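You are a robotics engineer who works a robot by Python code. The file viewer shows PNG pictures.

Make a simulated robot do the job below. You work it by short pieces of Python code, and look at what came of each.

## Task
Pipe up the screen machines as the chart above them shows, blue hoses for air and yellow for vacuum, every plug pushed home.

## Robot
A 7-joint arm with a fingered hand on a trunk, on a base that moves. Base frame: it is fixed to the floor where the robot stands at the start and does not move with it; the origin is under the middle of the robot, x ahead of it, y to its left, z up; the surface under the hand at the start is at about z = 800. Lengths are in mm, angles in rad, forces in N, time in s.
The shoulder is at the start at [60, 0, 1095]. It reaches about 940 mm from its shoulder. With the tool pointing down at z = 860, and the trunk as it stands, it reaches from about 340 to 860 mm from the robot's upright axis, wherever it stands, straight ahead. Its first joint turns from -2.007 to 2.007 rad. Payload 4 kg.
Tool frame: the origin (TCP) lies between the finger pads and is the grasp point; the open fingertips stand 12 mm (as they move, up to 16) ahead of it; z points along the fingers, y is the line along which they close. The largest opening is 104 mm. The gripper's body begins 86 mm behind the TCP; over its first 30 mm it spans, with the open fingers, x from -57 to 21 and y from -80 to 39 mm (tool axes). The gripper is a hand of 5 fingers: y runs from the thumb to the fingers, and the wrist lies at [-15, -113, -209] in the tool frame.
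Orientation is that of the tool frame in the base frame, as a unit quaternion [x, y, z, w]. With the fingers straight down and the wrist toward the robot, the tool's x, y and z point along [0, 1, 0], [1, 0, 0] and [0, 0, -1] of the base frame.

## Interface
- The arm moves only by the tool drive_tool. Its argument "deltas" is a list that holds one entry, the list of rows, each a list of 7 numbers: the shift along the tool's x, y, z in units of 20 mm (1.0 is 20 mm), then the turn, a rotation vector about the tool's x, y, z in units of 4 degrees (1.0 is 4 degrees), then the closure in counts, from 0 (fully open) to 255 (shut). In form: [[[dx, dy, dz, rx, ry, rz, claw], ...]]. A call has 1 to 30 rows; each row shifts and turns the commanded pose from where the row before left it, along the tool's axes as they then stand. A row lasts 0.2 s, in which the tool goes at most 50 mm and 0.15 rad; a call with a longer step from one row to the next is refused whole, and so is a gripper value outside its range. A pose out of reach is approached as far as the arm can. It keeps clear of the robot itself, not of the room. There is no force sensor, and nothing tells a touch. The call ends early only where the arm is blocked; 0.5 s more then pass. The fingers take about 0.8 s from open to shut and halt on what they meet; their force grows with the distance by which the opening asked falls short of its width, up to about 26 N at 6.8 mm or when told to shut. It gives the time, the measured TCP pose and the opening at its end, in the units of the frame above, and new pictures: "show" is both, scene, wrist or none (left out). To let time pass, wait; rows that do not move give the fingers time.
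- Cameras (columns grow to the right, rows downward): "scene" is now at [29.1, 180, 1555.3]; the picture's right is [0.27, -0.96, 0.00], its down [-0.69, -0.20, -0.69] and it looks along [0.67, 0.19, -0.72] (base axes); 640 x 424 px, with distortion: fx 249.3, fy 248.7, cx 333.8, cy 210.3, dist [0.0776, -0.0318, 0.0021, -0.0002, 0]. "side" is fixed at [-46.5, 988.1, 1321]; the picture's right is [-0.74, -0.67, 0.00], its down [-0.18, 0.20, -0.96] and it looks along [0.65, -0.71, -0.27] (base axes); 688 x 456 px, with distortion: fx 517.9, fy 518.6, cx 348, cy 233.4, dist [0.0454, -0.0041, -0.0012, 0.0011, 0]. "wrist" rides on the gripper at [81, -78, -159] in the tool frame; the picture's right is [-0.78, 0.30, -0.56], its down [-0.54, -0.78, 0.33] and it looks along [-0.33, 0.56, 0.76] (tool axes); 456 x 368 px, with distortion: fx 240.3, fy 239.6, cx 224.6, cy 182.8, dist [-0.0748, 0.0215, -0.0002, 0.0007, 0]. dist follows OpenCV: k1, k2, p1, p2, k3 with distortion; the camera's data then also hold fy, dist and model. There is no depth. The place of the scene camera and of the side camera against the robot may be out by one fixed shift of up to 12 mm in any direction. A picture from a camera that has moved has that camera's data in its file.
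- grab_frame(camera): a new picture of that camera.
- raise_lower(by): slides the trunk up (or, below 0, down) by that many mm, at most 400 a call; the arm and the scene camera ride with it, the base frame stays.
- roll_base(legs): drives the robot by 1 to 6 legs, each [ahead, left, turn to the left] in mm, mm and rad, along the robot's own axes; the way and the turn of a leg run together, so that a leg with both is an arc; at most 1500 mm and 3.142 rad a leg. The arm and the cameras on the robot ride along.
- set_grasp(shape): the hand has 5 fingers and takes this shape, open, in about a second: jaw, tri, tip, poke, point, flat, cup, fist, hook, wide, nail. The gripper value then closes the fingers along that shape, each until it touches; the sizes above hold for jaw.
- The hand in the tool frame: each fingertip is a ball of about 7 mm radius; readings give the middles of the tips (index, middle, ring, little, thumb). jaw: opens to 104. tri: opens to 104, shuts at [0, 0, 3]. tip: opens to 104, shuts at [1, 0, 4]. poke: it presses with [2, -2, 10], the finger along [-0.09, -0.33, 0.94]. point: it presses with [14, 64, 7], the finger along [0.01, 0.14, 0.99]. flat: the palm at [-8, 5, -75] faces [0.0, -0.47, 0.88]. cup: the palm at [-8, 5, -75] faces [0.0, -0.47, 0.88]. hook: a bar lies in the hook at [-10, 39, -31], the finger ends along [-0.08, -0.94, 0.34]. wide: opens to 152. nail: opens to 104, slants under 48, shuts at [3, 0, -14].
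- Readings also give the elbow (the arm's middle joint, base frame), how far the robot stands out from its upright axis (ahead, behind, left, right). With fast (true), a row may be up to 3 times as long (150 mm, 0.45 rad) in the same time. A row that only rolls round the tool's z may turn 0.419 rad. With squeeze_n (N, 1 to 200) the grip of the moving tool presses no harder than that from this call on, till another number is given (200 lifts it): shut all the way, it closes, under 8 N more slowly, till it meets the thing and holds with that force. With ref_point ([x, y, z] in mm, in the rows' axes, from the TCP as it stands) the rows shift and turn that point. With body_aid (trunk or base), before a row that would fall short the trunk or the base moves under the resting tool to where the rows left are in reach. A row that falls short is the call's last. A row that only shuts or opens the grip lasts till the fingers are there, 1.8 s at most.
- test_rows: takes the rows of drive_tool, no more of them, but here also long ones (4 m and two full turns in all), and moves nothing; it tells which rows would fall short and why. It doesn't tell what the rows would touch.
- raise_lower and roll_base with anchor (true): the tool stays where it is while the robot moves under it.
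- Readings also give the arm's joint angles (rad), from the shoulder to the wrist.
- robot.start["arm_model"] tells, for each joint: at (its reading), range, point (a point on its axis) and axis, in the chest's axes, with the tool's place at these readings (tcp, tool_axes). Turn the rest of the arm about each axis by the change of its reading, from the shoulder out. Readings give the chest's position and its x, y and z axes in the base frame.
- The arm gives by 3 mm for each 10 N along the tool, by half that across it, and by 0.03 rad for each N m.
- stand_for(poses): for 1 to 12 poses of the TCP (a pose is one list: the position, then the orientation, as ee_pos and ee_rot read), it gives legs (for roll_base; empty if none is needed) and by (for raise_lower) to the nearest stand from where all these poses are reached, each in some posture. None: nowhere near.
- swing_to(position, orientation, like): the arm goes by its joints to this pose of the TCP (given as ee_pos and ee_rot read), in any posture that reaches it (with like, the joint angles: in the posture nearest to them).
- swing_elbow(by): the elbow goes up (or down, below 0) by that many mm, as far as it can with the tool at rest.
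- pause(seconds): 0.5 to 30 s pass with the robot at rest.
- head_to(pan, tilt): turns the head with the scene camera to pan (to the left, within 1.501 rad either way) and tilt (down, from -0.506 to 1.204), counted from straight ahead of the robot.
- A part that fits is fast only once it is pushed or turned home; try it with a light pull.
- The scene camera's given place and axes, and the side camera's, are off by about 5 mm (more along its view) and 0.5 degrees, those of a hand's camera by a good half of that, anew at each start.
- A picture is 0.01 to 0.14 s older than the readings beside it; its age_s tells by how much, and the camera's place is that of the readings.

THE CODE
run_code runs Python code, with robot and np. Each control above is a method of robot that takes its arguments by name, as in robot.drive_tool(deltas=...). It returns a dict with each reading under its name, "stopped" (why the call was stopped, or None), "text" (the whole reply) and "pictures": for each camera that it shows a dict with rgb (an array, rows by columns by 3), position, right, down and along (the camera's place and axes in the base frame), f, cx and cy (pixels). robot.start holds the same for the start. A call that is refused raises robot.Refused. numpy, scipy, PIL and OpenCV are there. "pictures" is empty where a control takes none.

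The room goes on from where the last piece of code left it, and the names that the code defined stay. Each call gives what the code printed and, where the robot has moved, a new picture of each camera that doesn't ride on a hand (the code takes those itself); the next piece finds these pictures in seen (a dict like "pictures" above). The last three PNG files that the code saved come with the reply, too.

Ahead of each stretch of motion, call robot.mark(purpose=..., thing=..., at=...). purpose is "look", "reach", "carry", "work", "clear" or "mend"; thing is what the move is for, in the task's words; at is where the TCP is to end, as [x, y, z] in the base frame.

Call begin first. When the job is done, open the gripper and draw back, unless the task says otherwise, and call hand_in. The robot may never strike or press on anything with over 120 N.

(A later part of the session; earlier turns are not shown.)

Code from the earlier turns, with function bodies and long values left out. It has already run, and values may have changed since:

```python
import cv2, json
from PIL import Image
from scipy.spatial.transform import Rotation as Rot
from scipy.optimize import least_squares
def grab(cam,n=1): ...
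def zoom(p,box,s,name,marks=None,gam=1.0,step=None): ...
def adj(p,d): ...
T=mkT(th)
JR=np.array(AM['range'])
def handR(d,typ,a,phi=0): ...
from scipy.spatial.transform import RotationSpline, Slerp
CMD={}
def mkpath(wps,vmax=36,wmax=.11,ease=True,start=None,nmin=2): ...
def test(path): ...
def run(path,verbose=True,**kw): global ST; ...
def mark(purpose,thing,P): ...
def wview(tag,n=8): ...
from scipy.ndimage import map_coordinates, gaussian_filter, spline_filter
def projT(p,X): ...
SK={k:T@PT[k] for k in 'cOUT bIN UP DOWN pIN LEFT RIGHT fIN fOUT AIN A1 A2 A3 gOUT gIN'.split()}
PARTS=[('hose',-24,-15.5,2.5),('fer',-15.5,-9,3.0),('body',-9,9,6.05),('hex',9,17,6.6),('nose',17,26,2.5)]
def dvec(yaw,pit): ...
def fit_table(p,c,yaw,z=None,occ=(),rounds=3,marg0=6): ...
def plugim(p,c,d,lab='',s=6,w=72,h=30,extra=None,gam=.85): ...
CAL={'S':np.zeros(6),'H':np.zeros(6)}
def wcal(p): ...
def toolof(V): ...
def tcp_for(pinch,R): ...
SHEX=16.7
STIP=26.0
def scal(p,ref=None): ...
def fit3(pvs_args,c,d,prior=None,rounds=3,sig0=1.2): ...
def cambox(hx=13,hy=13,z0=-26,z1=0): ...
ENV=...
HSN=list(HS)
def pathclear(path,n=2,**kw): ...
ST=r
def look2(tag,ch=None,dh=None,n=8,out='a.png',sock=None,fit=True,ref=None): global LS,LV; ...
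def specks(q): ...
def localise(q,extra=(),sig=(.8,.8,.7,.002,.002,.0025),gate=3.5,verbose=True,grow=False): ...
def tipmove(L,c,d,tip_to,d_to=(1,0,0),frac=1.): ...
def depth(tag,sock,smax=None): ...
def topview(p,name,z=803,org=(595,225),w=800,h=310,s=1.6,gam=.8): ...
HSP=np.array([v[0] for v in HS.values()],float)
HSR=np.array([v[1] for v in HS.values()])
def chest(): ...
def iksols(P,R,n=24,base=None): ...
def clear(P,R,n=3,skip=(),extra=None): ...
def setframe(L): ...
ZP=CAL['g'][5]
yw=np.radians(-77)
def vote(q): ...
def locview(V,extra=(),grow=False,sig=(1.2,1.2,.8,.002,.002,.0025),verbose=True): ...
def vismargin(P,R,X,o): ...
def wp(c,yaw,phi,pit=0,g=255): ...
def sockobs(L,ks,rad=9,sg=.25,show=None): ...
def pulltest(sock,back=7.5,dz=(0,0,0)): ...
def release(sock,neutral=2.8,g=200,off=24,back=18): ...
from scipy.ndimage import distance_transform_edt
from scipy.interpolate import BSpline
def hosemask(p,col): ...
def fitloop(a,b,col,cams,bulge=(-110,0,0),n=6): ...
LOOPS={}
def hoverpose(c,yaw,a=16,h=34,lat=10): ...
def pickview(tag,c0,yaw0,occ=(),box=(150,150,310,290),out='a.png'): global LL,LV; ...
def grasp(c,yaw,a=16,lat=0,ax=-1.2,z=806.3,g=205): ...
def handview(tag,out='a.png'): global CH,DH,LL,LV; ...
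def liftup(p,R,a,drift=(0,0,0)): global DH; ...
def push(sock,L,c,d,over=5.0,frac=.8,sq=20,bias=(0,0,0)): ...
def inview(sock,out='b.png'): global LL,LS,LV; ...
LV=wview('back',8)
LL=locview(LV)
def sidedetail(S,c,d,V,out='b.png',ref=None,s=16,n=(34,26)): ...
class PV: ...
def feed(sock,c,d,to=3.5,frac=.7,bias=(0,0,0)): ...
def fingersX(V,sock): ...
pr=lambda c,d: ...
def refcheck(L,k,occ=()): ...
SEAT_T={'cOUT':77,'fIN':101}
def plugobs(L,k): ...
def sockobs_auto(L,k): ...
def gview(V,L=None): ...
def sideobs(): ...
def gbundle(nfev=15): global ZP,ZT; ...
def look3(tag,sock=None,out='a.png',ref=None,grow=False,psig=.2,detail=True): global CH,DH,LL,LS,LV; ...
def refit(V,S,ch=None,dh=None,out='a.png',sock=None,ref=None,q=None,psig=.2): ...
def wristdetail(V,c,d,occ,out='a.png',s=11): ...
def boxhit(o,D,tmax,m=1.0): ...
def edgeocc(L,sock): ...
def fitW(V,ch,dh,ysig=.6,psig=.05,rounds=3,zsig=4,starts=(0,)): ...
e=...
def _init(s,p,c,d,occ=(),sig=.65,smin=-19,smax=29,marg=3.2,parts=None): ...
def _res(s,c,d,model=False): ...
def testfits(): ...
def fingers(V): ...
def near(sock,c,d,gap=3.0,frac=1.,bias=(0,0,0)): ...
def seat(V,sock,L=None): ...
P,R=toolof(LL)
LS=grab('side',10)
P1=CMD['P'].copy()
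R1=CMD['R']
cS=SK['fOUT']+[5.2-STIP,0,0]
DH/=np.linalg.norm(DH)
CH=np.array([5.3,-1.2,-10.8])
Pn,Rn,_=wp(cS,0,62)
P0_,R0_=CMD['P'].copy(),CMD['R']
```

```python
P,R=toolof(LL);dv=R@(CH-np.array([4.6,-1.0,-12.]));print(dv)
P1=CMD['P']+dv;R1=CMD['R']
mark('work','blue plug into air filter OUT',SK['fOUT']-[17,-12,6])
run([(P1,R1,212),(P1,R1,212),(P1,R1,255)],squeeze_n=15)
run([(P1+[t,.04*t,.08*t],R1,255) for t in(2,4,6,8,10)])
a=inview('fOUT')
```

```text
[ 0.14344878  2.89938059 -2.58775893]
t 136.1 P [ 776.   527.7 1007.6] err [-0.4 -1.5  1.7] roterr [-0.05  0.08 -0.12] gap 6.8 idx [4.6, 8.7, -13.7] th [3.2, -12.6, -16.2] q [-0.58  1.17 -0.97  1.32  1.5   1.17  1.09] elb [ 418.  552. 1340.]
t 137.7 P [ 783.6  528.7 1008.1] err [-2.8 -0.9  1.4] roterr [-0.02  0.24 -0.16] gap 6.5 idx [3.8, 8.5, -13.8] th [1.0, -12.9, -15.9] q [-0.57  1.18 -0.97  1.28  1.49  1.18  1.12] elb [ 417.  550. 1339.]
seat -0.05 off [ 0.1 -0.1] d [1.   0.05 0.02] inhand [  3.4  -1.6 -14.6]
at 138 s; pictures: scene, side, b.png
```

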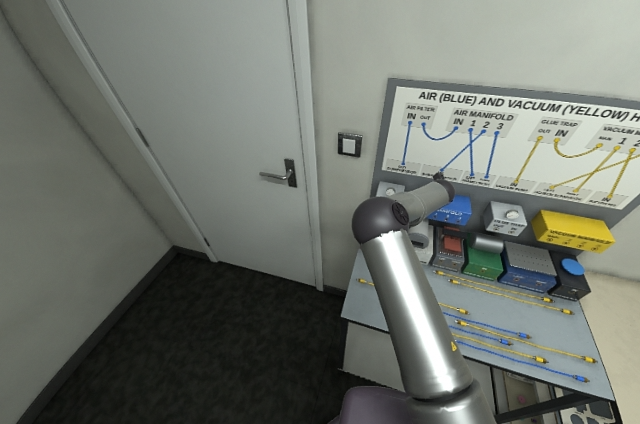

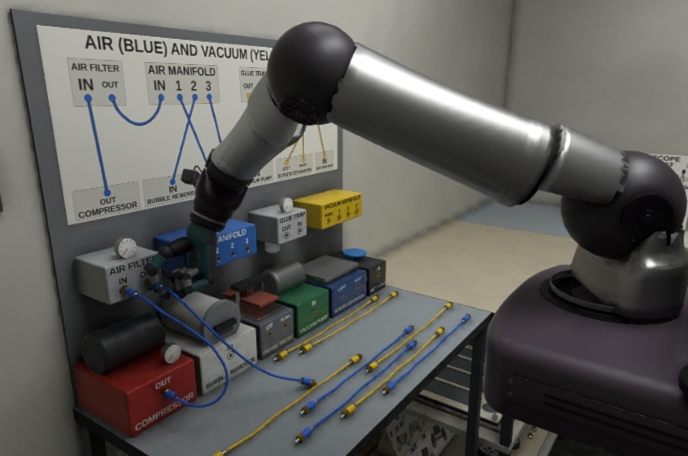

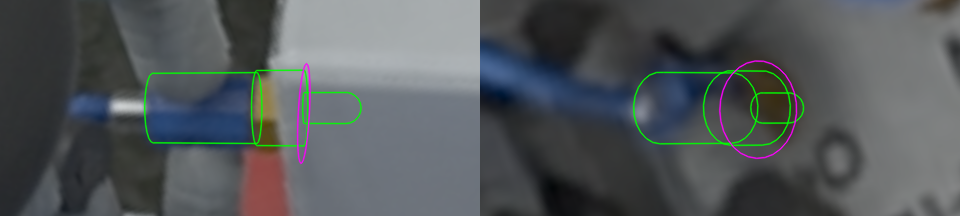

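```python
a,b=pulltest('fOUT',6.8)
if b>-.8:
    SEAT_T['fOUT']=ST['time']
    mark('clear','blue plug in air filter OUT',(700,440,1050))
    w=release('fOUT',2.6)
    R_=handR(dvec(np.radians(-15),0),'A',12,40)
    path=mkpath(w+[(tcp_for((705,425,1035),R_),R_,200)],vmax=24);print(pathclear(path));run(path)
    V=wview('after3');L=locview(V,grow=True);S=grab('side',6)
    zoom(V,(0,0,456,368),2,'b.png',gam=.8,step=50);zoom(S,(120,260,380,430),4,'c.png',gam=.8)
```

```text
t 139.5 P [ 779.4  528.6 1006.3] err [-0.1 -1.1 -0.4] roterr [ 0.03  0.01 -0.01] gap 6.3 idx [3.8, 8.5, -13.8] th [4.8, -11.9, -16.1] q [-0.58  1.16 -0.97  1.31  1.49  1.17  1.1 ] elb [ 416.  552. 1345.]
seat pressed -0.03 pulled 0.19 tool moved [-3.14  0.    1.22] inhand x 3.37 6.27
[(9.8, 'iDIP', 'filter', 0), (18.2, 'iDIP', 'filter', 1)]
t 144.0 P [ 708.9  432.3 1024.4] err [ 0.8 -1.1  1.2] roterr [0.18 0.18 0.05] gap 22.3 idx [2.1, 19.1, -13.9] th [2.7, -18.3, -14.9] q [-0.79  1.13 -1.25  1.57  1.22  1.14  1.3 ] elb [ 369.  598. 1353.]
loc after3 specks 8 matched 6 shift [-0.22 -0.07 -0.37] [ 0.02 -0.    0.06] rms px 0.15
   offset [ 0.16  0.3  -0.39]
at 144 s; pictures: scene, side, a.png, b.png, c.png
```

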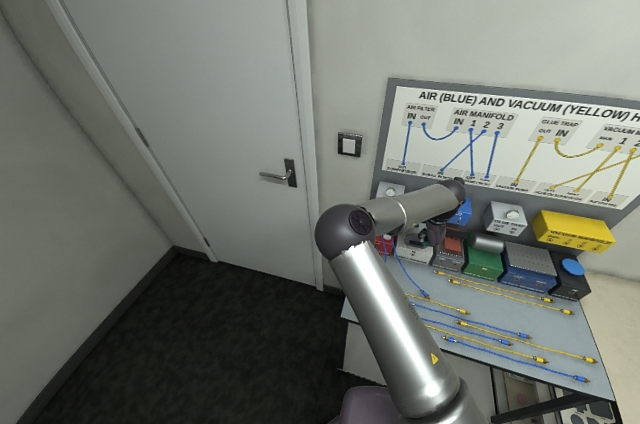

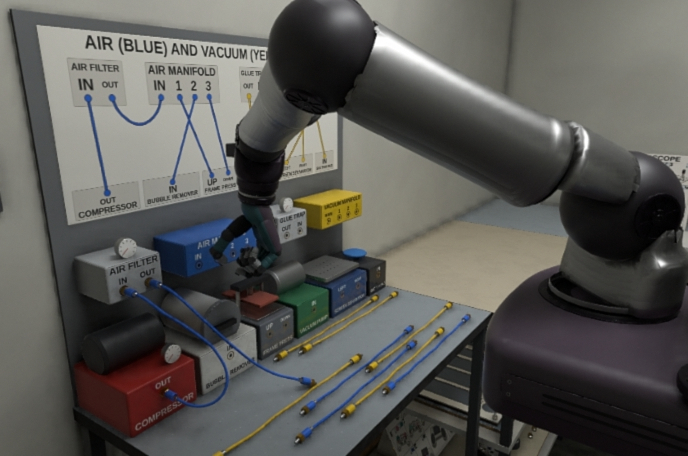

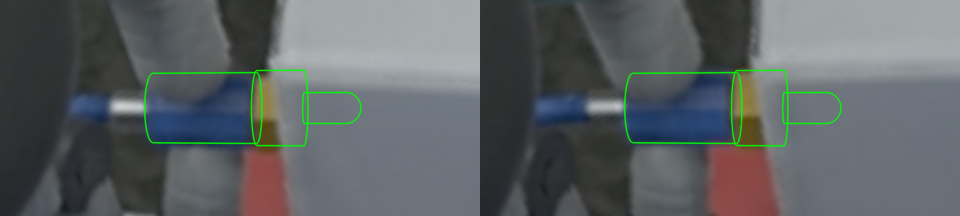

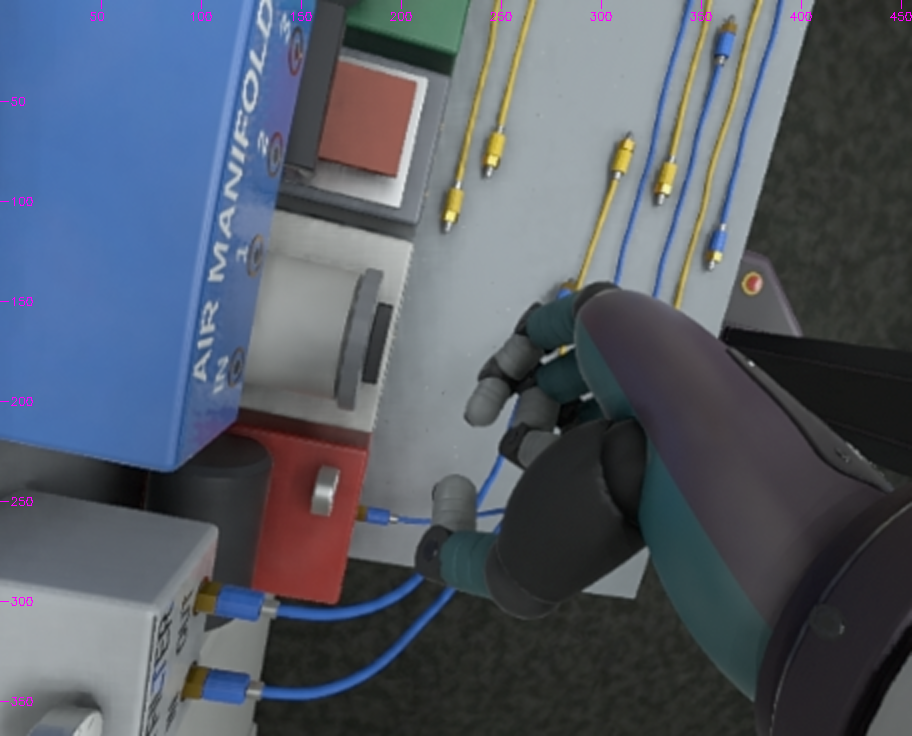

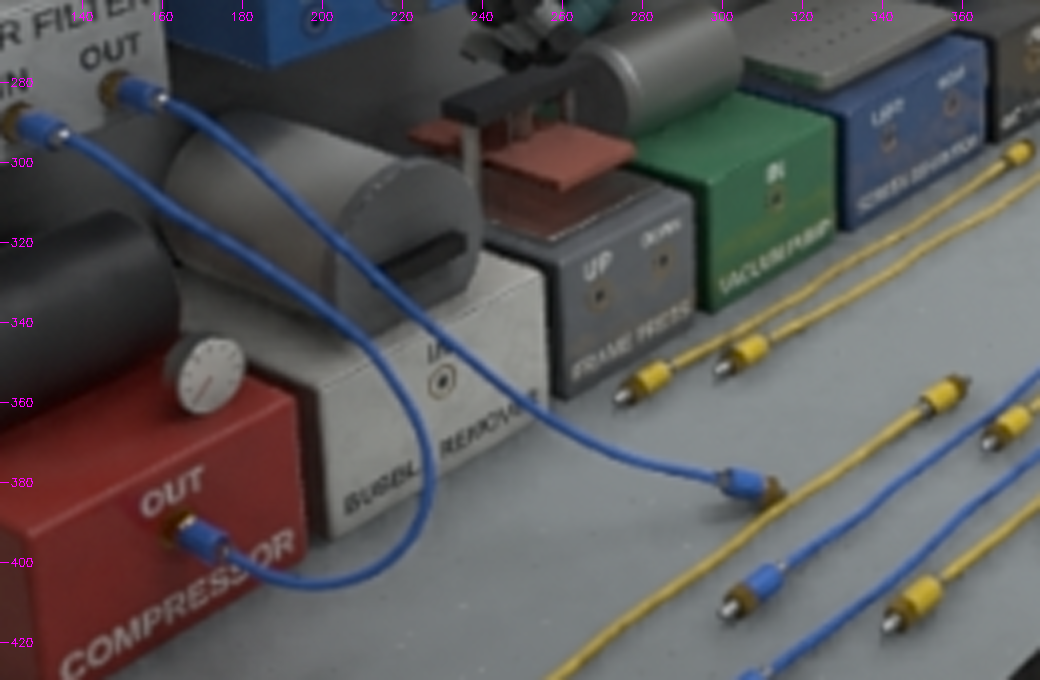

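```python
import inspect
names=['grab','wview','locview','wcal','scal','toolof','setframe','projT','zoom','topview','plugim','sidedetail','fit_table','fit3','fitW','refit','inhand','fingers','handR','dvec','tcp_for','Rfor','wp','mkpath','test','run','status','mark','clear','pathclear','iksols','fitloop','hoverpose','pickview','grasp','liftup','handview','look3','near','feed','tipmove','push','inview','pulltest','release','gview','gbundle','plugobs','refcheck']
S=grab('side',10);C=grab('scene',8)
Image.fromarray(cv2.resize(S['rgb'],None,fx=1.8,fy=1.8,interpolation=cv2.INTER_CUBIC)).save('a.png')
Image.fromarray(cv2.resize(C['rgb'],None,fx=1.8,fy=1.8,interpolation=cv2.INTER_CUBIC)).save('b.png')
Image.fromarray(cv2.resize(V['rgb'],None,fx=2,fy=2,interpolation=cv2.INTER_CUBIC)).save('c.png')
```

```text
at 144 s; pictures: a.png, b.png, c.png
```

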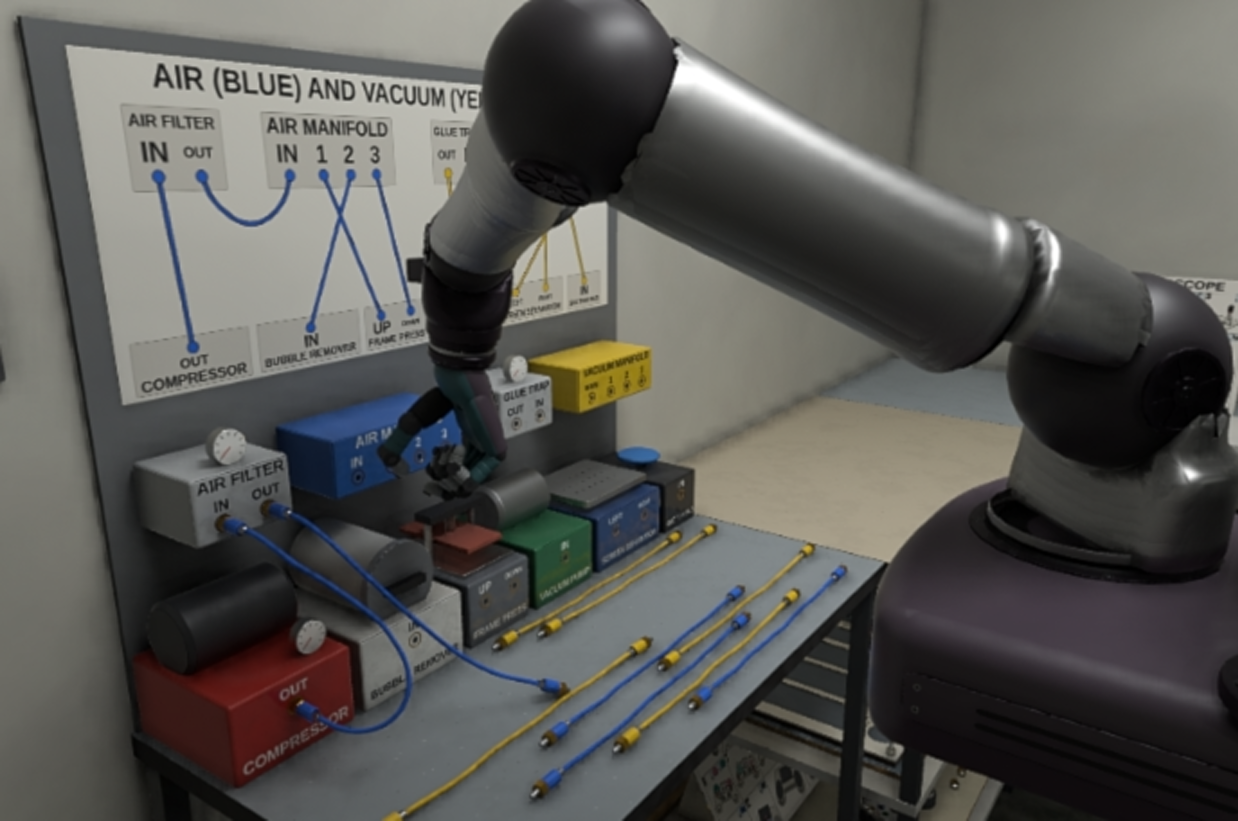

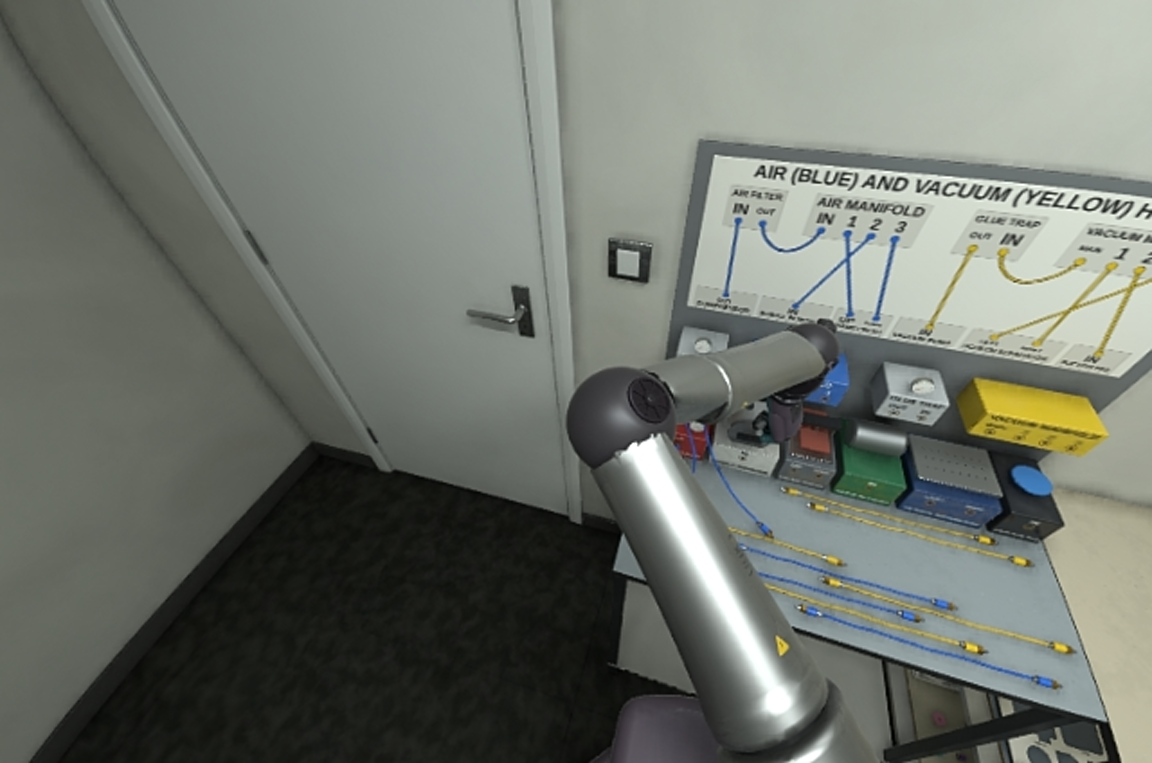

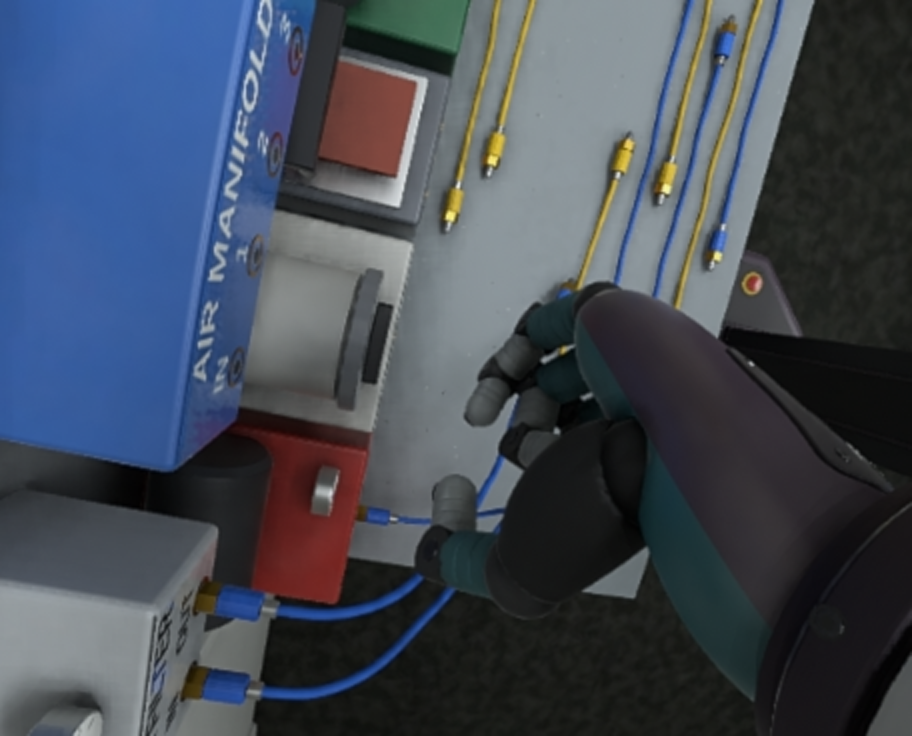

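```python
s_=scal(S)
zoom(S,(280,360,336,398),14,'a.png',gam=.8)
print(C['position'],C['along'])
zoom(C,(400,275,450,312),14,'b.png',gam=.8)
print([k for k in CAL.keys()]); print(ENV); print(HSN); print(np.round(HSP)); print(HSR)
print(PARTS)
```

```text
[  46.7  563.  1664.7] [ 0.6349  0.2773 -0.7211]
['S', 'H', 'g']
{'table': ((450, -165, 770), (890, 615, 799.5)), 'low': ((740, -152, 800), (885, 611, 882)), 'tank': ((790, 490, 880), (875, 605, 955)), 'gaugeC': ((752, 497, 880), (772, 533, 915)), 'handle': ((742, 380, 903), (754, 430, 915)), 'press': ((765, 228, 880), (870, 328, 945)), 'motor': ((780, 110, 880), (870, 212, 945)), 'plate': ((744, -150, 880), (880, 95, 905)), 'filter': ((800, 492, 999), (890, 586, 1059)), 'AM': ((800, 266, 999), (890, 441, 1059)), 'trap': ((800, 107, 999), (890, 199, 1059)), 'VM': ((800, -126, 999), (890, 49, 1059)), 'g1': ((806, 520, 1059), (826, 556, 1094)), 'g2': ((806, 134, 1059), (826, 170, 1094)), 'panel': ((888, -180, 800), (900, 630, 1420))}
['thTip', 'thMid', 'thIP', 'thMCP', 'thMeta', 'thCMC', 'iTip', 'iDIP', 'iPIP', 'iMCP', 'mPIP', 'mDIP', 'rPIP', 'rDIP', 'lPIP', 'lDIP', 'palmE', 'palmE2', 'palm', 'flange', 'neck', 'wrist', 'cam', 'brk']
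[[   3.  -14.  -14.]
 [   3.  -27.  -17.]
 [   4.  -39.  -20.]
 [   5.  -42.  -55.]
 [   7.  -33.  -78.]
 [   8.  -24.  -98.]
 [   4.    6.  -12.]
 [   6.   24.  -19.]
 [   9.   38.  -40.]
 [  12.   29.  -79.]
 [ -10.   38.  -35.]
 [ -10.   10.  -29.]
 [ -28.   36.  -38.]
 [ -27.    8.  -35.]
 [ -45.   30.  -48.]
 [ -40.    8.  -45.]
 [ -46.   10.  -90.]
 [ -44.  -25. -110.]
 [ -12.   -5. -102.]
 [ -15.  -55. -132.]
 [ -15.  -85. -172.]
 [ -15. -113. -209.]
 [  87.  -85. -167.]
 [  55.  -78. -162.]]
[ 7.5  8.  10.  11.  16.  14.   7.   8.   9.  11.   9.   8.   9.   8.   8.5  8.  12.  14.  24.  33.  32.  41.  19.  12. ]
[('hose', -26, -15.37, 2.5), ('fer', -15.37, -8.87, 3.0), ('body', -8.87, 8.87, 5.9), ('hex', 8.87, 16.72, 6.25), ('nose', 16.72, 26.02, 2.55)]
at 144 s; pictures: a.png, b.png
```

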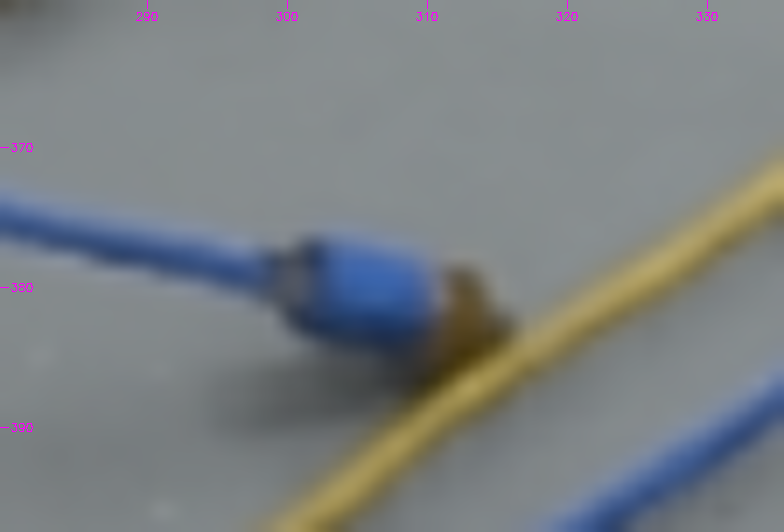

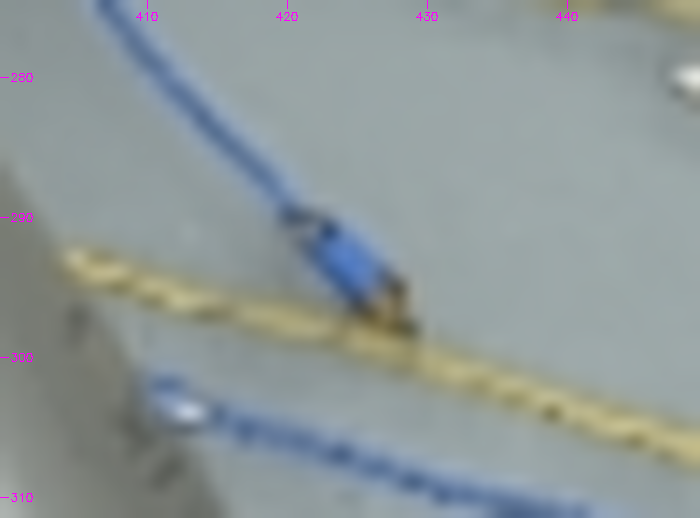

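```python
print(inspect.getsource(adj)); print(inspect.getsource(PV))
# local registration of the scene camera by known plugs
Y3R,yw,e=fit_table(s_,np.array([588,222,ZP]),np.radians(-92),z=ZP);print(Y3R,np.degrees(yw),e)
Y3Rc,ywc,e=fit_table(C,Y3R,yw,z=ZP,marg0=10);print(Y3Rc,np.degrees(ywc),e)
Y4L,yw,e=fit_table(s_,np.array([545,222,ZP]),np.radians(90),z=ZP);print(Y4L,np.degrees(yw),e)
Y4Lc,ywc,e=fit_table(C,Y4L,yw,z=ZP,marg0=10);print(Y4Lc,np.degrees(ywc),e)
Y1L,yw,e=fit_table(s_,np.array([716,292,ZP]),np.radians(90),z=ZP);print(Y1L,np.degrees(yw),e)
Y1Lc,ywc,e=fit_table(C,Y1L,yw,z=ZP,marg0=10);print(Y1Lc,np.degrees(ywc),e)
```

```text
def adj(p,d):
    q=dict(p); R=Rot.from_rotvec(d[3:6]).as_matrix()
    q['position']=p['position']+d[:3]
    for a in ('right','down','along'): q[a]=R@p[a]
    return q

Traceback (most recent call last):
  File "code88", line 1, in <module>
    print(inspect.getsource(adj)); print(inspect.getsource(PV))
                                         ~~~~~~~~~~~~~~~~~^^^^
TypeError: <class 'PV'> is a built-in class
at 144 s; pictures: none, as the robot has not moved
```

```python
offs=[]
for nm,c0,y0 in (('Y3R',(588,222),-92),('Y4L',(545,222),90),('Y1L',(716,292),90)):
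    a,yw,e=fit_table(s_,np.r_[c0,ZP],np.radians(y0),z=ZP)
    b,ywc,e2=fit_table(C,a,yw,z=ZP,marg0=10);print(nm,np.round(a,1),round(np.degrees(yw),1),round(e,1),np.round(b,1),round(np.degrees(ywc),1),round(e2,1))
    offs.append(a-b)
print(offs)
```

```text
Y3R [587.1 228.3 806.4] -94.9 4.7 [579.8 236.2 806.4] -93.9 3.9
Y4L [544.2 229.3 806.4] 89.6 5.5 [539.2 237.2 806.4] 89.8 6.2
Y1L [717.2 294.4 806.4] 88.3 4.4 [707.8 302.5 806.4] 90.3 3.9
[array([ 7.27551108, -7.95637378,  0.        ]), array([ 5.0561547 , -7.95116409,  0.        ]), array([ 9.34217962, -8.14282634,  0.        ])]
at 144 s; pictures: none, as the robot has not moved
```

```python
Cc=adj(C,np.r_[T.T@np.array([7.6,-8,0]),0,0,0])
def rayT(p,uv):
    uv=np.array(uv,float)
    K=np.array([[p['f'],0,p['cx']],[0,p.get('fy',p['f']),p['cy']],[0,0,1]])
    x=cv2.undistortPoints(uv.reshape(1,1,2),K,np.array(p.get('dist',[0]*5),float))[0,0]
    d=T@(p['right']*x[0]+p['down']*x[1]+p['along']);return T@p['position'],d/np.linalg.norm(d)
def tri2(*obs):
    A=np.zeros((3,3));b=np.zeros(3)
    for p,uv in obs:
        o,d=rayT(p,uv);M=np.eye(3)-np.outer(d,d);A+=M;b+=M@o
    X=np.linalg.solve(A,b);return X,[np.round(projT(p,X)[0]-uv,2) for p,uv in obs]
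print(tri2((s_,(305.8,380.2)),(Cc,(423.8,293.2))))
print(tri2((s_,(300,379.5)),(Cc,(421,290.3))))
c0=tri2((s_,(305.8,380.2)),(Cc,(423.8,293.2)))[0]
c,d,sd_,e=fit3([(s_,[]),(Cc,[])],c0,dvec(np.radians(-125),np.radians(-20)),rounds=4)
print(np.round(c,1),np.round(np.degrees([np.arctan2(d[1],d[0]),np.arcsin(d[2])]),1),sd_,e,'tip',np.round(c+d*23.5,1))
Image.fromarray(np.hstack([plugim(s_,c,d,s=6,w=80,h=50),plugim(Cc,c,d,s=6,w=80,h=50)])).save('a.png')
Image.fromarray(np.vstack([topview(s_,None,z=802.6,org=(600,330),w=300,h=150,s=3),topview(Cc,None,z=802.6,org=(600,330),w=300,h=150,s=3)])).save('b.png')
```

```text
(array([605.30673218, 354.81881008, 819.16529728]), [array([-0.31, -0.15]), array([0.05, 0.19])])
(array([610.01555179, 365.58615445, 824.51375518]), [array([-0.48, -0.24]), array([0.08, 0.29])])
[607.3 354.1 816.7] [-111.4  -29.6] [0.69269141 0.6554009  0.64092112 0.07171437 0.03507983] [8.8, 6.2] tip [599.8 335.1 805.1]
at 144 s; pictures: a.png, b.png
```

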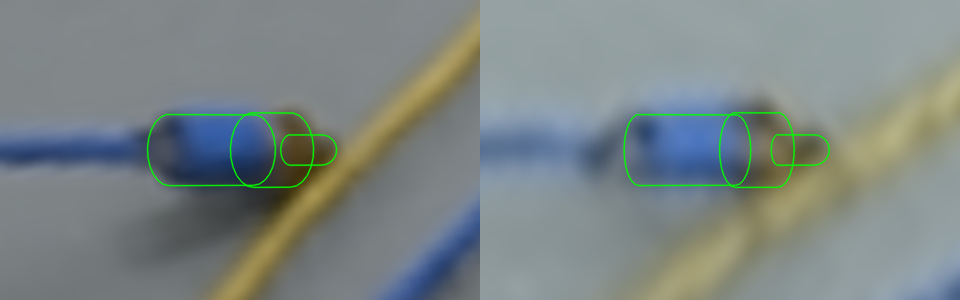

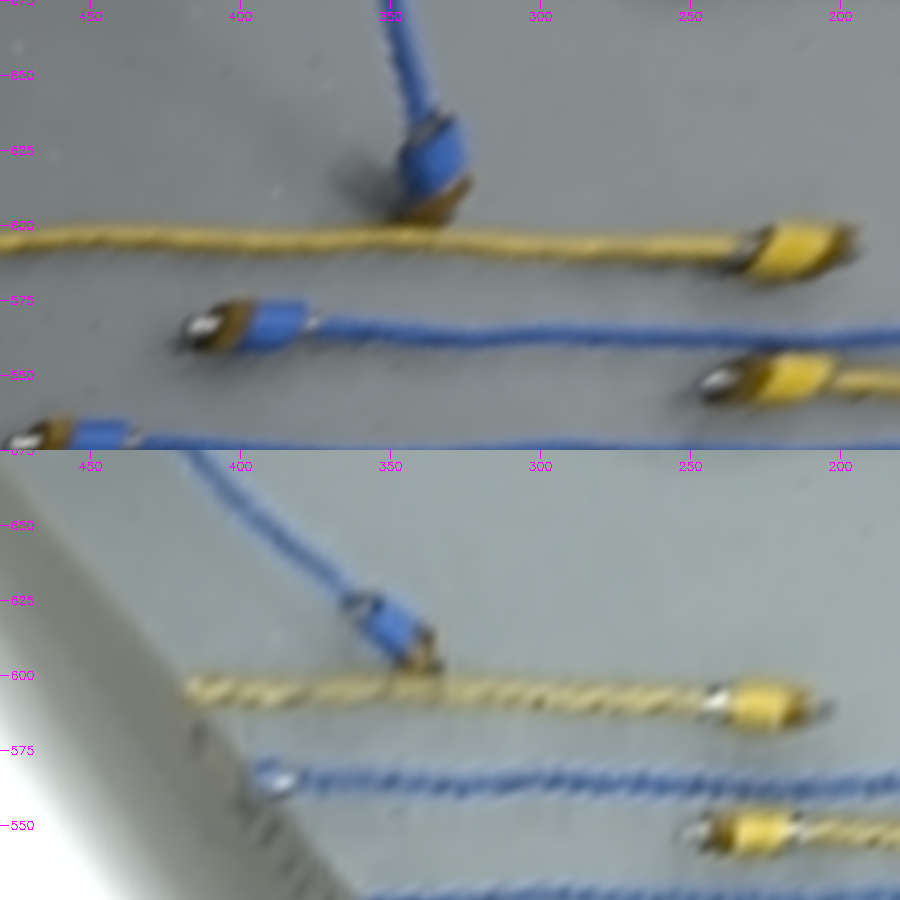

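```python
def fithose(cA,dA,cB,dB,col,cams,inits=((0,0,0),),n=6):
    """hose between two plugs (centre, heading); returns 60 points"""
    A=np.array(cA)-np.array(dA)*15.4;B=np.array(cB)-np.array(dB)*15.4
    dts=[distance_transform_edt(~hosemask(p,col))-distance_transform_edt(hosemask(p,col))*.5+1 for p in cams]
    t=np.linspace(0,1,60);k=np.r_[[0]*3,np.linspace(0,1,n+2),[1]*3];Bm=BSpline.design_matrix(t,k,3).toarray()
    def curve(x): return Bm@np.r_[[A],[A-np.array(dA)*16],x.reshape(-1,3),[B-np.array(dB)*16],[B]]
    best=None
    for dv in inits:
        s=np.linspace(0,1,n+2)[1:-1,None];P1=A-np.array(dA)*120;P2=B-np.array(dB)*120
        x0=((1-s)**3*A+3*(1-s)**2*s*P1+3*(1-s)*s*s*P2+s**3*B+np.sin(s*np.pi)*np.array(dv)).ravel()
        def f(x,cap):
            X=curve(x);r=[]
            for p,dt in zip(cams,dts):
                uv=projT(p,X);r.append(cap*np.tanh(map_coordinates(dt,[uv[:,1],uv[:,0]],order=1,mode='nearest')/cap))
            ds=np.linalg.norm(np.diff(X,axis=0),axis=1)
            return np.concatenate(r+[[(ds.sum()-315)*.6],(np.diff(X,2,axis=0)*2.5).ravel(),np.minimum(X[:,2]-802.5,0)])
        x=x0
        for cap in (25,8,4): so=least_squares(f,x,args=(cap,),diff_step=1e-4,max_nfev=30);x=so.x
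        if best is None or so.cost<best[0]: best=(so.cost,curve(x))
    return best[1]
def overlay(p,curves,s=2,box=None):
    im=cv2.resize(p['rgb'],None,fx=s,fy=s,interpolation=cv2.INTER_CUBIC).copy()
    for X in curves:
        for u in projT(p,X[::2]): cv2.circle(im,(int((u[0]+.5)*s),int((u[1]+.5)*s)),1,(255,0,255),-1)
    return im if box is None else im[int(box[1]*s):int(box[3]*s),int(box[0]*s):int(box[2]*s)]
UX=np.array([1.,0,0]);seatc=lambda k:SK[k]-[SHEX,0,0]
cB,dB=c.copy(),d.copy()
HB2=fithose(seatc('fOUT'),UX,cB,dB,'B',[s_,Cc])
print(np.round(HB2[::6]));print(np.round(LOOPS['c-f'][0][::6]),LOOPS['c-f'][1])
Image.fromarray(np.hstack([overlay(s_,[HB2],3,(100,250,340,420)),overlay(Cc,[HB2],5,(350,208,450,310))])).save('a.png')
print(JR)
for yaw in (-111,-100):
  for pit in (-30,-20):
    for phi in (0,20):
        R=handR(dvec(np.radians(yaw),np.radians(pit)),'A',16,phi);P=tcp_for(cB-dB*1.5,R)
        print(yaw,pit,phi,clear(P,R,2,extra=LOOPS),[(np.round(q,2).tolist(),np.round(e).tolist()) for q,e in iksols(P,R,16)][:4])
```

```text
[[ 767.  516. 1015.]
 [ 724.  512.  999.]
 [ 684.  499.  969.]
 [ 662.  484.  940.]
 [ 651.  468.  916.]
 [ 646.  453.  895.]
 [ 642.  439.  879.]
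 [ 637.  424.  864.]
 [ 629.  408.  850.]
 [ 621.  387.  837.]]
[[ 708.  549.  850.]
 [ 676.  544.  849.]
 [ 651.  534.  855.]
 [ 632.  525.  873.]
 [ 620.  523.  899.]
 [ 624.  521.  920.]
 [ 646.  519.  938.]
 [ 676.  527.  959.]
 [ 703.  545.  985.]
 [ 737.  558. 1007.]] 2.5
[[-1.95477  1.95477]
 [-0.31416  2.70526]
 [-2.56563  2.56563]
 [ 0.03491  2.6529 ]
 [-2.86234  2.86234]
 [-2.00713  2.00713]
 [-3.00197  3.00197]]
-111 -30 0 [(8.0, 'iTip', 'table'), (9.7, 'thTip', 'table')] [([-0.2, 1.47, -0.68, 1.13, 1.0, 1.54, 2.77], [491.0, 445.0, 1240.0]), ([0.73, 1.76, 1.25, 1.13, 2.13, -1.55, 0.61], [408.0, 145.0, 1137.0]), ([-0.25, 1.51, -0.79, 1.13, -2.04, -1.6, -0.4], [488.0, 463.0, 1224.0]), ([0.67, 1.64, 1.04, 1.13, -0.78, 1.44, -2.62], [425.0, 157.0, 1181.0])]
-111 -30 20 [(5.7, 'iDIP', 'table'), (6.1, 'iTip', 'table')] [([-0.31, 1.32, -0.68, 1.48, 1.21, 1.17, 2.65], [473.0, 478.0, 1289.0]), ([0.89, 1.68, 1.2, 1.48, 1.94, -1.15, 0.88], [372.0, 105.0, 1165.0]), ([-0.35, 1.36, -0.75, 1.48, -1.86, -1.22, -0.51], [471.0, 492.0, 1277.0]), ([0.81, 1.53, 1.01, 1.48, -0.97, 1.0, -2.35], [393.0, 121.0, 1218.0])]
-111 -20 0 [(8.2, 'iTip', 'table'), (9.8, 'thTip', 'table')] [([-0.29, 1.51, -0.79, 1.09, 1.0, 1.57, 2.91], [484.0, 477.0, 1223.0]), ([0.64, 1.72, 1.19, 1.09, 2.12, -1.58, 0.72], [429.0, 169.0, 1150.0]), ([-0.33, 1.56, -0.88, 1.09, -2.05, -1.62, -0.26], [480.0, 490.0, 1209.0]), ([0.56, 1.58, 0.93, 1.09, -0.75, 1.46, -2.52], [448.0, 190.0, 1201.0])]
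-111 -20 20 [(5.8, 'iDIP', 'table'), (6.1, 'iTip', 'table')] [([-0.45, 1.39, -0.82, 1.45, 1.2, 1.2, 2.81], [459.0, 526.0, 1265.0]), ([0.77, 1.61, 1.13, 1.45, 1.93, -1.2, 1.0], [404.0, 132.0, 1189.0]), ([-0.48, 1.43, -0.87, 1.45, -1.89, -1.24, -0.35], [456.0, 535.0, 1254.0]), ([0.66, 1.44, 0.89, 1.45, -0.93, 1.02, -2.25], [426.0, 162.0, 1249.0])]
-100 -30 0 [(8.0, 'iTip', 'table'), (9.7, 'thTip', 'table')] [([-0.24, 1.49, -0.71, 1.09, 0.93, 1.57, 2.66], [489.0, 458.0, 1232.0]), ([0.66, 1.73, 1.2, 1.09, 2.13, -1.61, 0.45], [425.0, 163.0, 1147.0]), ([-0.3, 1.55, -0.86, 1.09, -2.07, -1.64, -0.52], [484.0, 479.0, 1210.0]), ([0.61, 1.63, 1.02, 1.09, -0.82, 1.52, -2.76], [438.0, 175.0, 1182.0])]
-100 -30 20 [(5.7, 'iDIP', 'table'), (6.1, 'iTip', 'table')] [([-0.32, 1.34, -0.71, 1.44, 1.15, 1.2, 2.53], [473.0, 484.0, 1282.0]), ([0.85, 1.67, 1.18, 1.44, 1.96, -1.22, 0.7], [382.0, 113.0, 1169.0]), ([-0.37, 1.39, -0.8, 1.44, -1.9, -1.27, -0.63], [470.0, 502.0, 1266.0]), ([0.79, 1.55, 1.03, 1.44, -1.0, 1.1, -2.51], [399.0, 127.0, 1211.0])]
-100 -20 0 [(8.2, 'iTip', 'table'), (9.8, 'thTip', 'table')] [([-0.34, 1.53, -0.82, 1.08, 0.94, 1.58, 2.78], [479.0, 492.0, 1217.0]), ([0.58, 1.69, 1.14, 1.08, 2.11, -1.62, 0.57], [443.0, 185.0, 1161.0]), ([-0.39, 1.59, -0.95, 1.08, -2.08, -1.64, -0.4], [473.0, 507.0, 1196.0]), ([0.51, 1.57, 0.91, 1.08, -0.8, 1.51, -2.65], [457.0, 205.0, 1202.0])]
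-100 -20 20 [(5.8, 'iDIP', 'table'), (6.1, 'iTip', 'table')] [([-0.47, 1.4, -0.83, 1.44, 1.15, 1.2, 2.66], [457.0, 532.0, 1261.0]), ([0.74, 1.6, 1.11, 1.44, 1.93, -1.24, 0.83], [411.0, 139.0, 1195.0]), ([-0.51, 1.45, -0.91, 1.44, -1.91, -1.26, -0.5], [452.0, 544.0, 1246.0]), ([0.65, 1.45, 0.91, 1.44, -0.98, 1.09, -2.39], [429.0, 165.0, 1244.0])]
at 144 s; pictures: a.png
```

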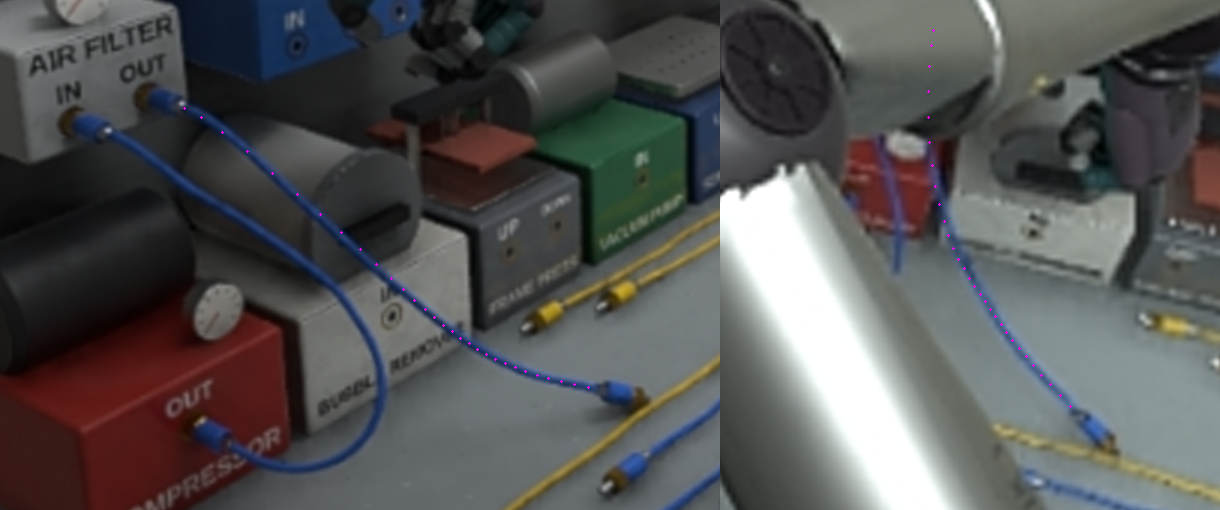

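```python
LOOPS['B2']=(HB2[:54],2.5)
d0=dvec(np.radians(-112),np.radians(-30));Rg=handR(d0,'A',16,8);Pg=tcp_for(cB-d0*1.5,Rg)
Ph=Pg-Rg[:,2]*14+[0,0,16]-Rg[:,1]*4
Rm=Slerp([0,1],Rot.from_matrix([CMD['R'],Rg]))(.55).as_matrix()
path=mkpath([((650,372,945),Rm,205),(Ph,Rg,205)],vmax=34,wmax=.12)
print(len(path),pathclear(path,3,extra=LOOPS));print(test(path))
```

```text
17 [(28.8, 'rDIP', 'B2', 16), (34.0, 'rDIP', 'B2', 15), (37.8, 'iTip', 'B2', 14)]
every row is in reach
fingertips at the last pose, as now bent (base frame): [[540.0, 432.0, 845.0], [559.0, 428.0, 882.0], [565.0, 440.0, 895.0], [568.0, 449.0, 904.0], [576.0, 419.0, 850.0]]
at 144 s; pictures: scene, side
```

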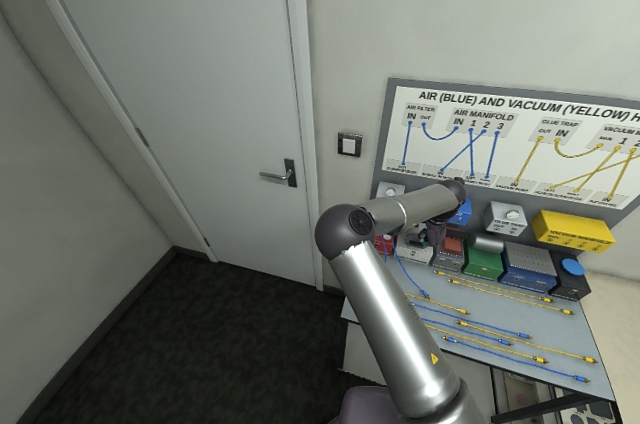

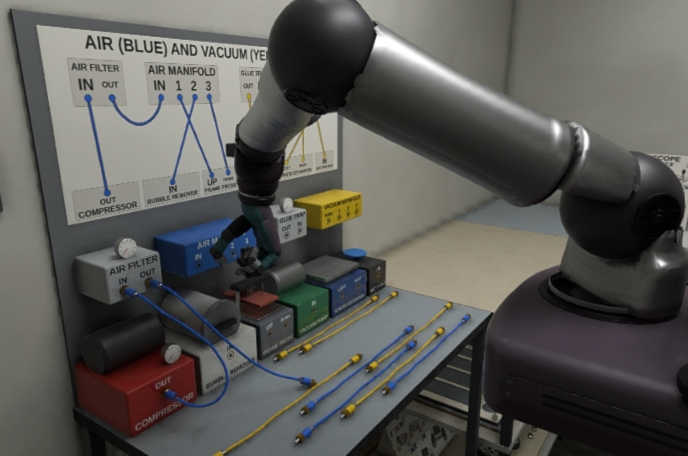

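```python
mark('reach','free plug of the blue hose from air filter OUT',Pg)
run(path)
LV=wview('hoverB2R');LL=locview(LV,grow=True);q=wcal(LL);LS=grab('side',10)
c,d,sd_,e=fit3([(q,fingers(LL)),(s_,[])],cB,dB,rounds=4,sig0=2)
print(np.round(c,1),np.round(np.degrees([np.arctan2(d[1],d[0]),np.arcsin(d[2])]),1),np.round(sd_,2),e,'tip',np.round(c+d*23.5,1))
Image.fromarray(np.hstack([plugim(q,c,d,s=6,w=80,h=50),plugim(s_,c,d,s=6,w=80,h=50)])).save('a.png')
Image.fromarray(cv2.resize(LV['rgb'],None,fx=2,fy=2,interpolation=cv2.INTER_CUBIC)).save('b.png')
```

```text
t 147.9 P [612.1 355.7 835.3] err [ 0.4 -0.4  1.5] roterr [-0.07 -0.24  0.11] gap 21.4 idx [1.7, 18.2, -14.3] th [2.3, -18.0, -15.5] q [-0.39  1.49 -1.01  1.33  1.33  1.62  2.66] elb [ 468.  510. 1229.]
loc hoverB2R specks 7 matched 6 shift [-0.4  -0.49  1.1 ] [-0.01  0.04  0.02] rms px 0.27
   offset [ 0.66 -1.56  0.99]
[609.2 350.8 814.2] [-117.2  -27.9] [0.14 0.18 0.23 0.01 0.02] [10.2, 9.3] tip [599.7 332.3 803.2]
at 148 s; pictures: scene, side, a.png, b.png
```

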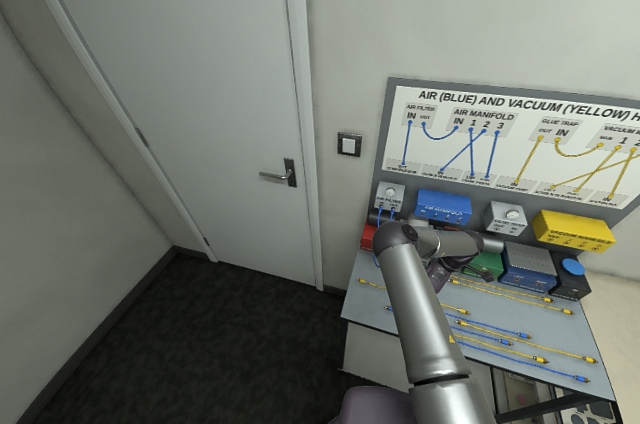

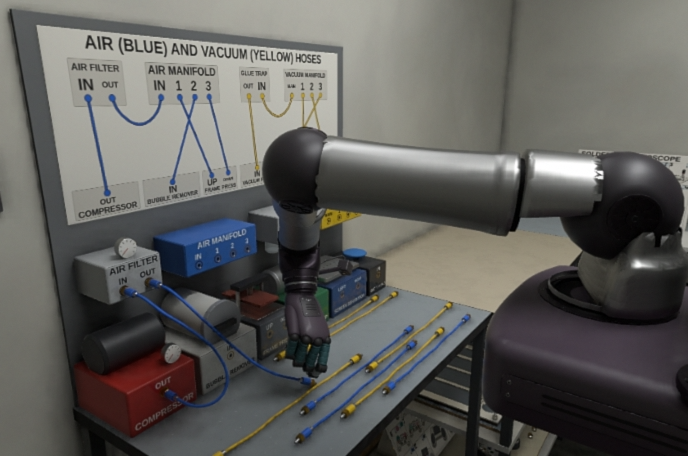

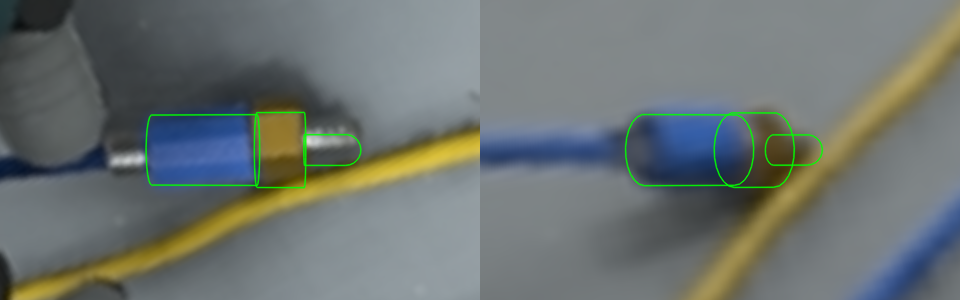

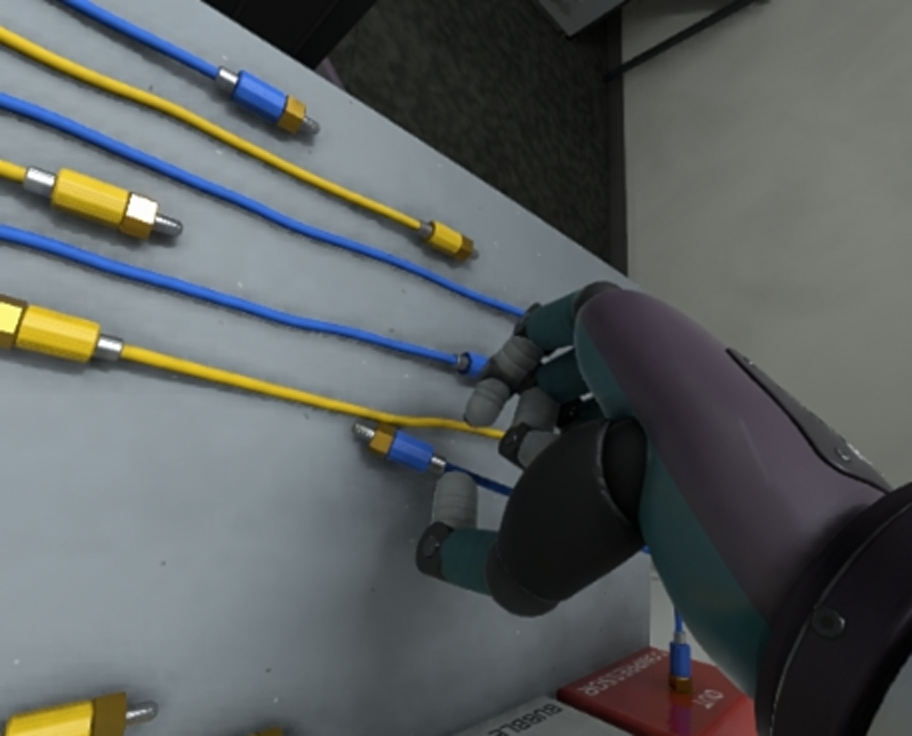

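```python
for y0,p0 in ((-112,-30),(-120,-32),(-110,-25)):
    c1,d1,sd_,e=fit3([(q,fingers(LL)),(s_,[])],c,dvec(np.radians(y0),np.radians(p0)),prior=lambda c,d:[((c+d*23.5)[2]-802.7)/.5],rounds=6,sig0=1.2)
    print(np.round(c1,1),np.round(np.degrees([np.arctan2(d1[1],d1[0]),np.arcsin(d1[2])]),1),np.round(sd_,2),e,'tip',np.round(c1+d1*23.5,1))
Image.fromarray(np.hstack([plugim(q,c1,d1,s=6,w=80,h=50),plugim(s_,c1,d1,s=6,w=80,h=50)])).save('a.png')
```

```text
[609.2 350.8 814.2] [-117.7  -28.6] [0.14 0.17 0.21 0.01 0.02] [10.3, 9.4] tip [599.7 332.6 803. ]
[609.2 350.8 814.2] [-117.7  -28.6] [0.14 0.17 0.21 0.01 0.02] [10.3, 9.4] tip [599.7 332.6 803. ]
[609.2 350.8 814.2] [-117.6  -28.7] [0.14 0.17 0.21 0.01 0.02] [10.2, 9.4] tip [599.7 332.5 802.9]
at 148 s; pictures: a.png
```

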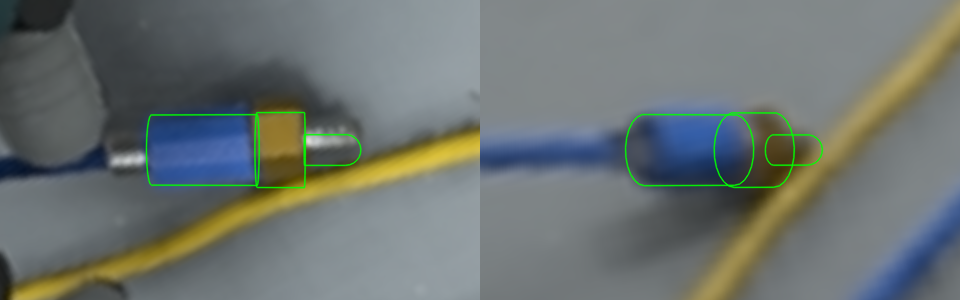

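```python
setframe(LL)
d0=dvec(np.radians(-116),np.radians(-29));Rg=handR(d0,'A',16,1);Pg=tcp_for(c1-d0*1.5+Rg[:,2]*.8,Rg)
path=mkpath([(Pg-Rg[:,2]*11,Rg,205),(Pg,Rg,205)],vmax=10)
print(pathclear(path,3,extra=LOOPS));print(test(path))
run(path+[(Pg,Rg,255)],squeeze_n=5)
DH=np.array([np.cos(np.radians(16)),0,np.sin(np.radians(16))])
mark('carry','blue hose plug to air manifold IN',SK['AIN']-[30,0,0])
run([(Pg+[0,0,z]+np.array([.2,.1,0])*z,Rg,255) for z in (5,13,21,29)])
c,d=handview('holdB2R')
```

```text
[(4.7, 'iTip', 'table', 5), (7.4, 'iTip', 'table', 4), (10.8, 'rDIP', 'B2', 3)]
every row is in reach
fingertips at the last pose, as now bent (base frame): [[542.0, 433.0, 813.0], [564.0, 429.0, 848.0], [571.0, 441.0, 860.0], [576.0, 449.0, 868.0], [576.0, 420.0, 814.0]]
t 150.8 P [611.6 357.1 800.3] err [-0.3 -0.2 -0.2] roterr [-0.09  0.04  0.1 ] gap 7.7 idx [4.1, 10.0, -13.7] th [3.1, -13.3, -15.5] q [-0.32  1.6  -0.98  1.15  1.33  1.68  2.76] elb [ 479.  489. 1193.]
t 152.1 P [617.2 360.2 829.4] err [-0.5 -0.  -0.1] roterr [-0.09  0.04  0.1 ] gap 7.6 idx [4.1, 10.0, -13.7] th [3.1, -13.3, -15.5] q [-0.33  1.54 -0.99  1.18  1.3   1.71  2.77] elb [ 480.  490. 1214.]
inhand [  2.3  -1.4 -15.9] [ 0.961 -0.026  0.276] [10.4] mid [  3.6  -1.7 -14.6] apart 23.4
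at 152 s; pictures: scene, side, a.png
```

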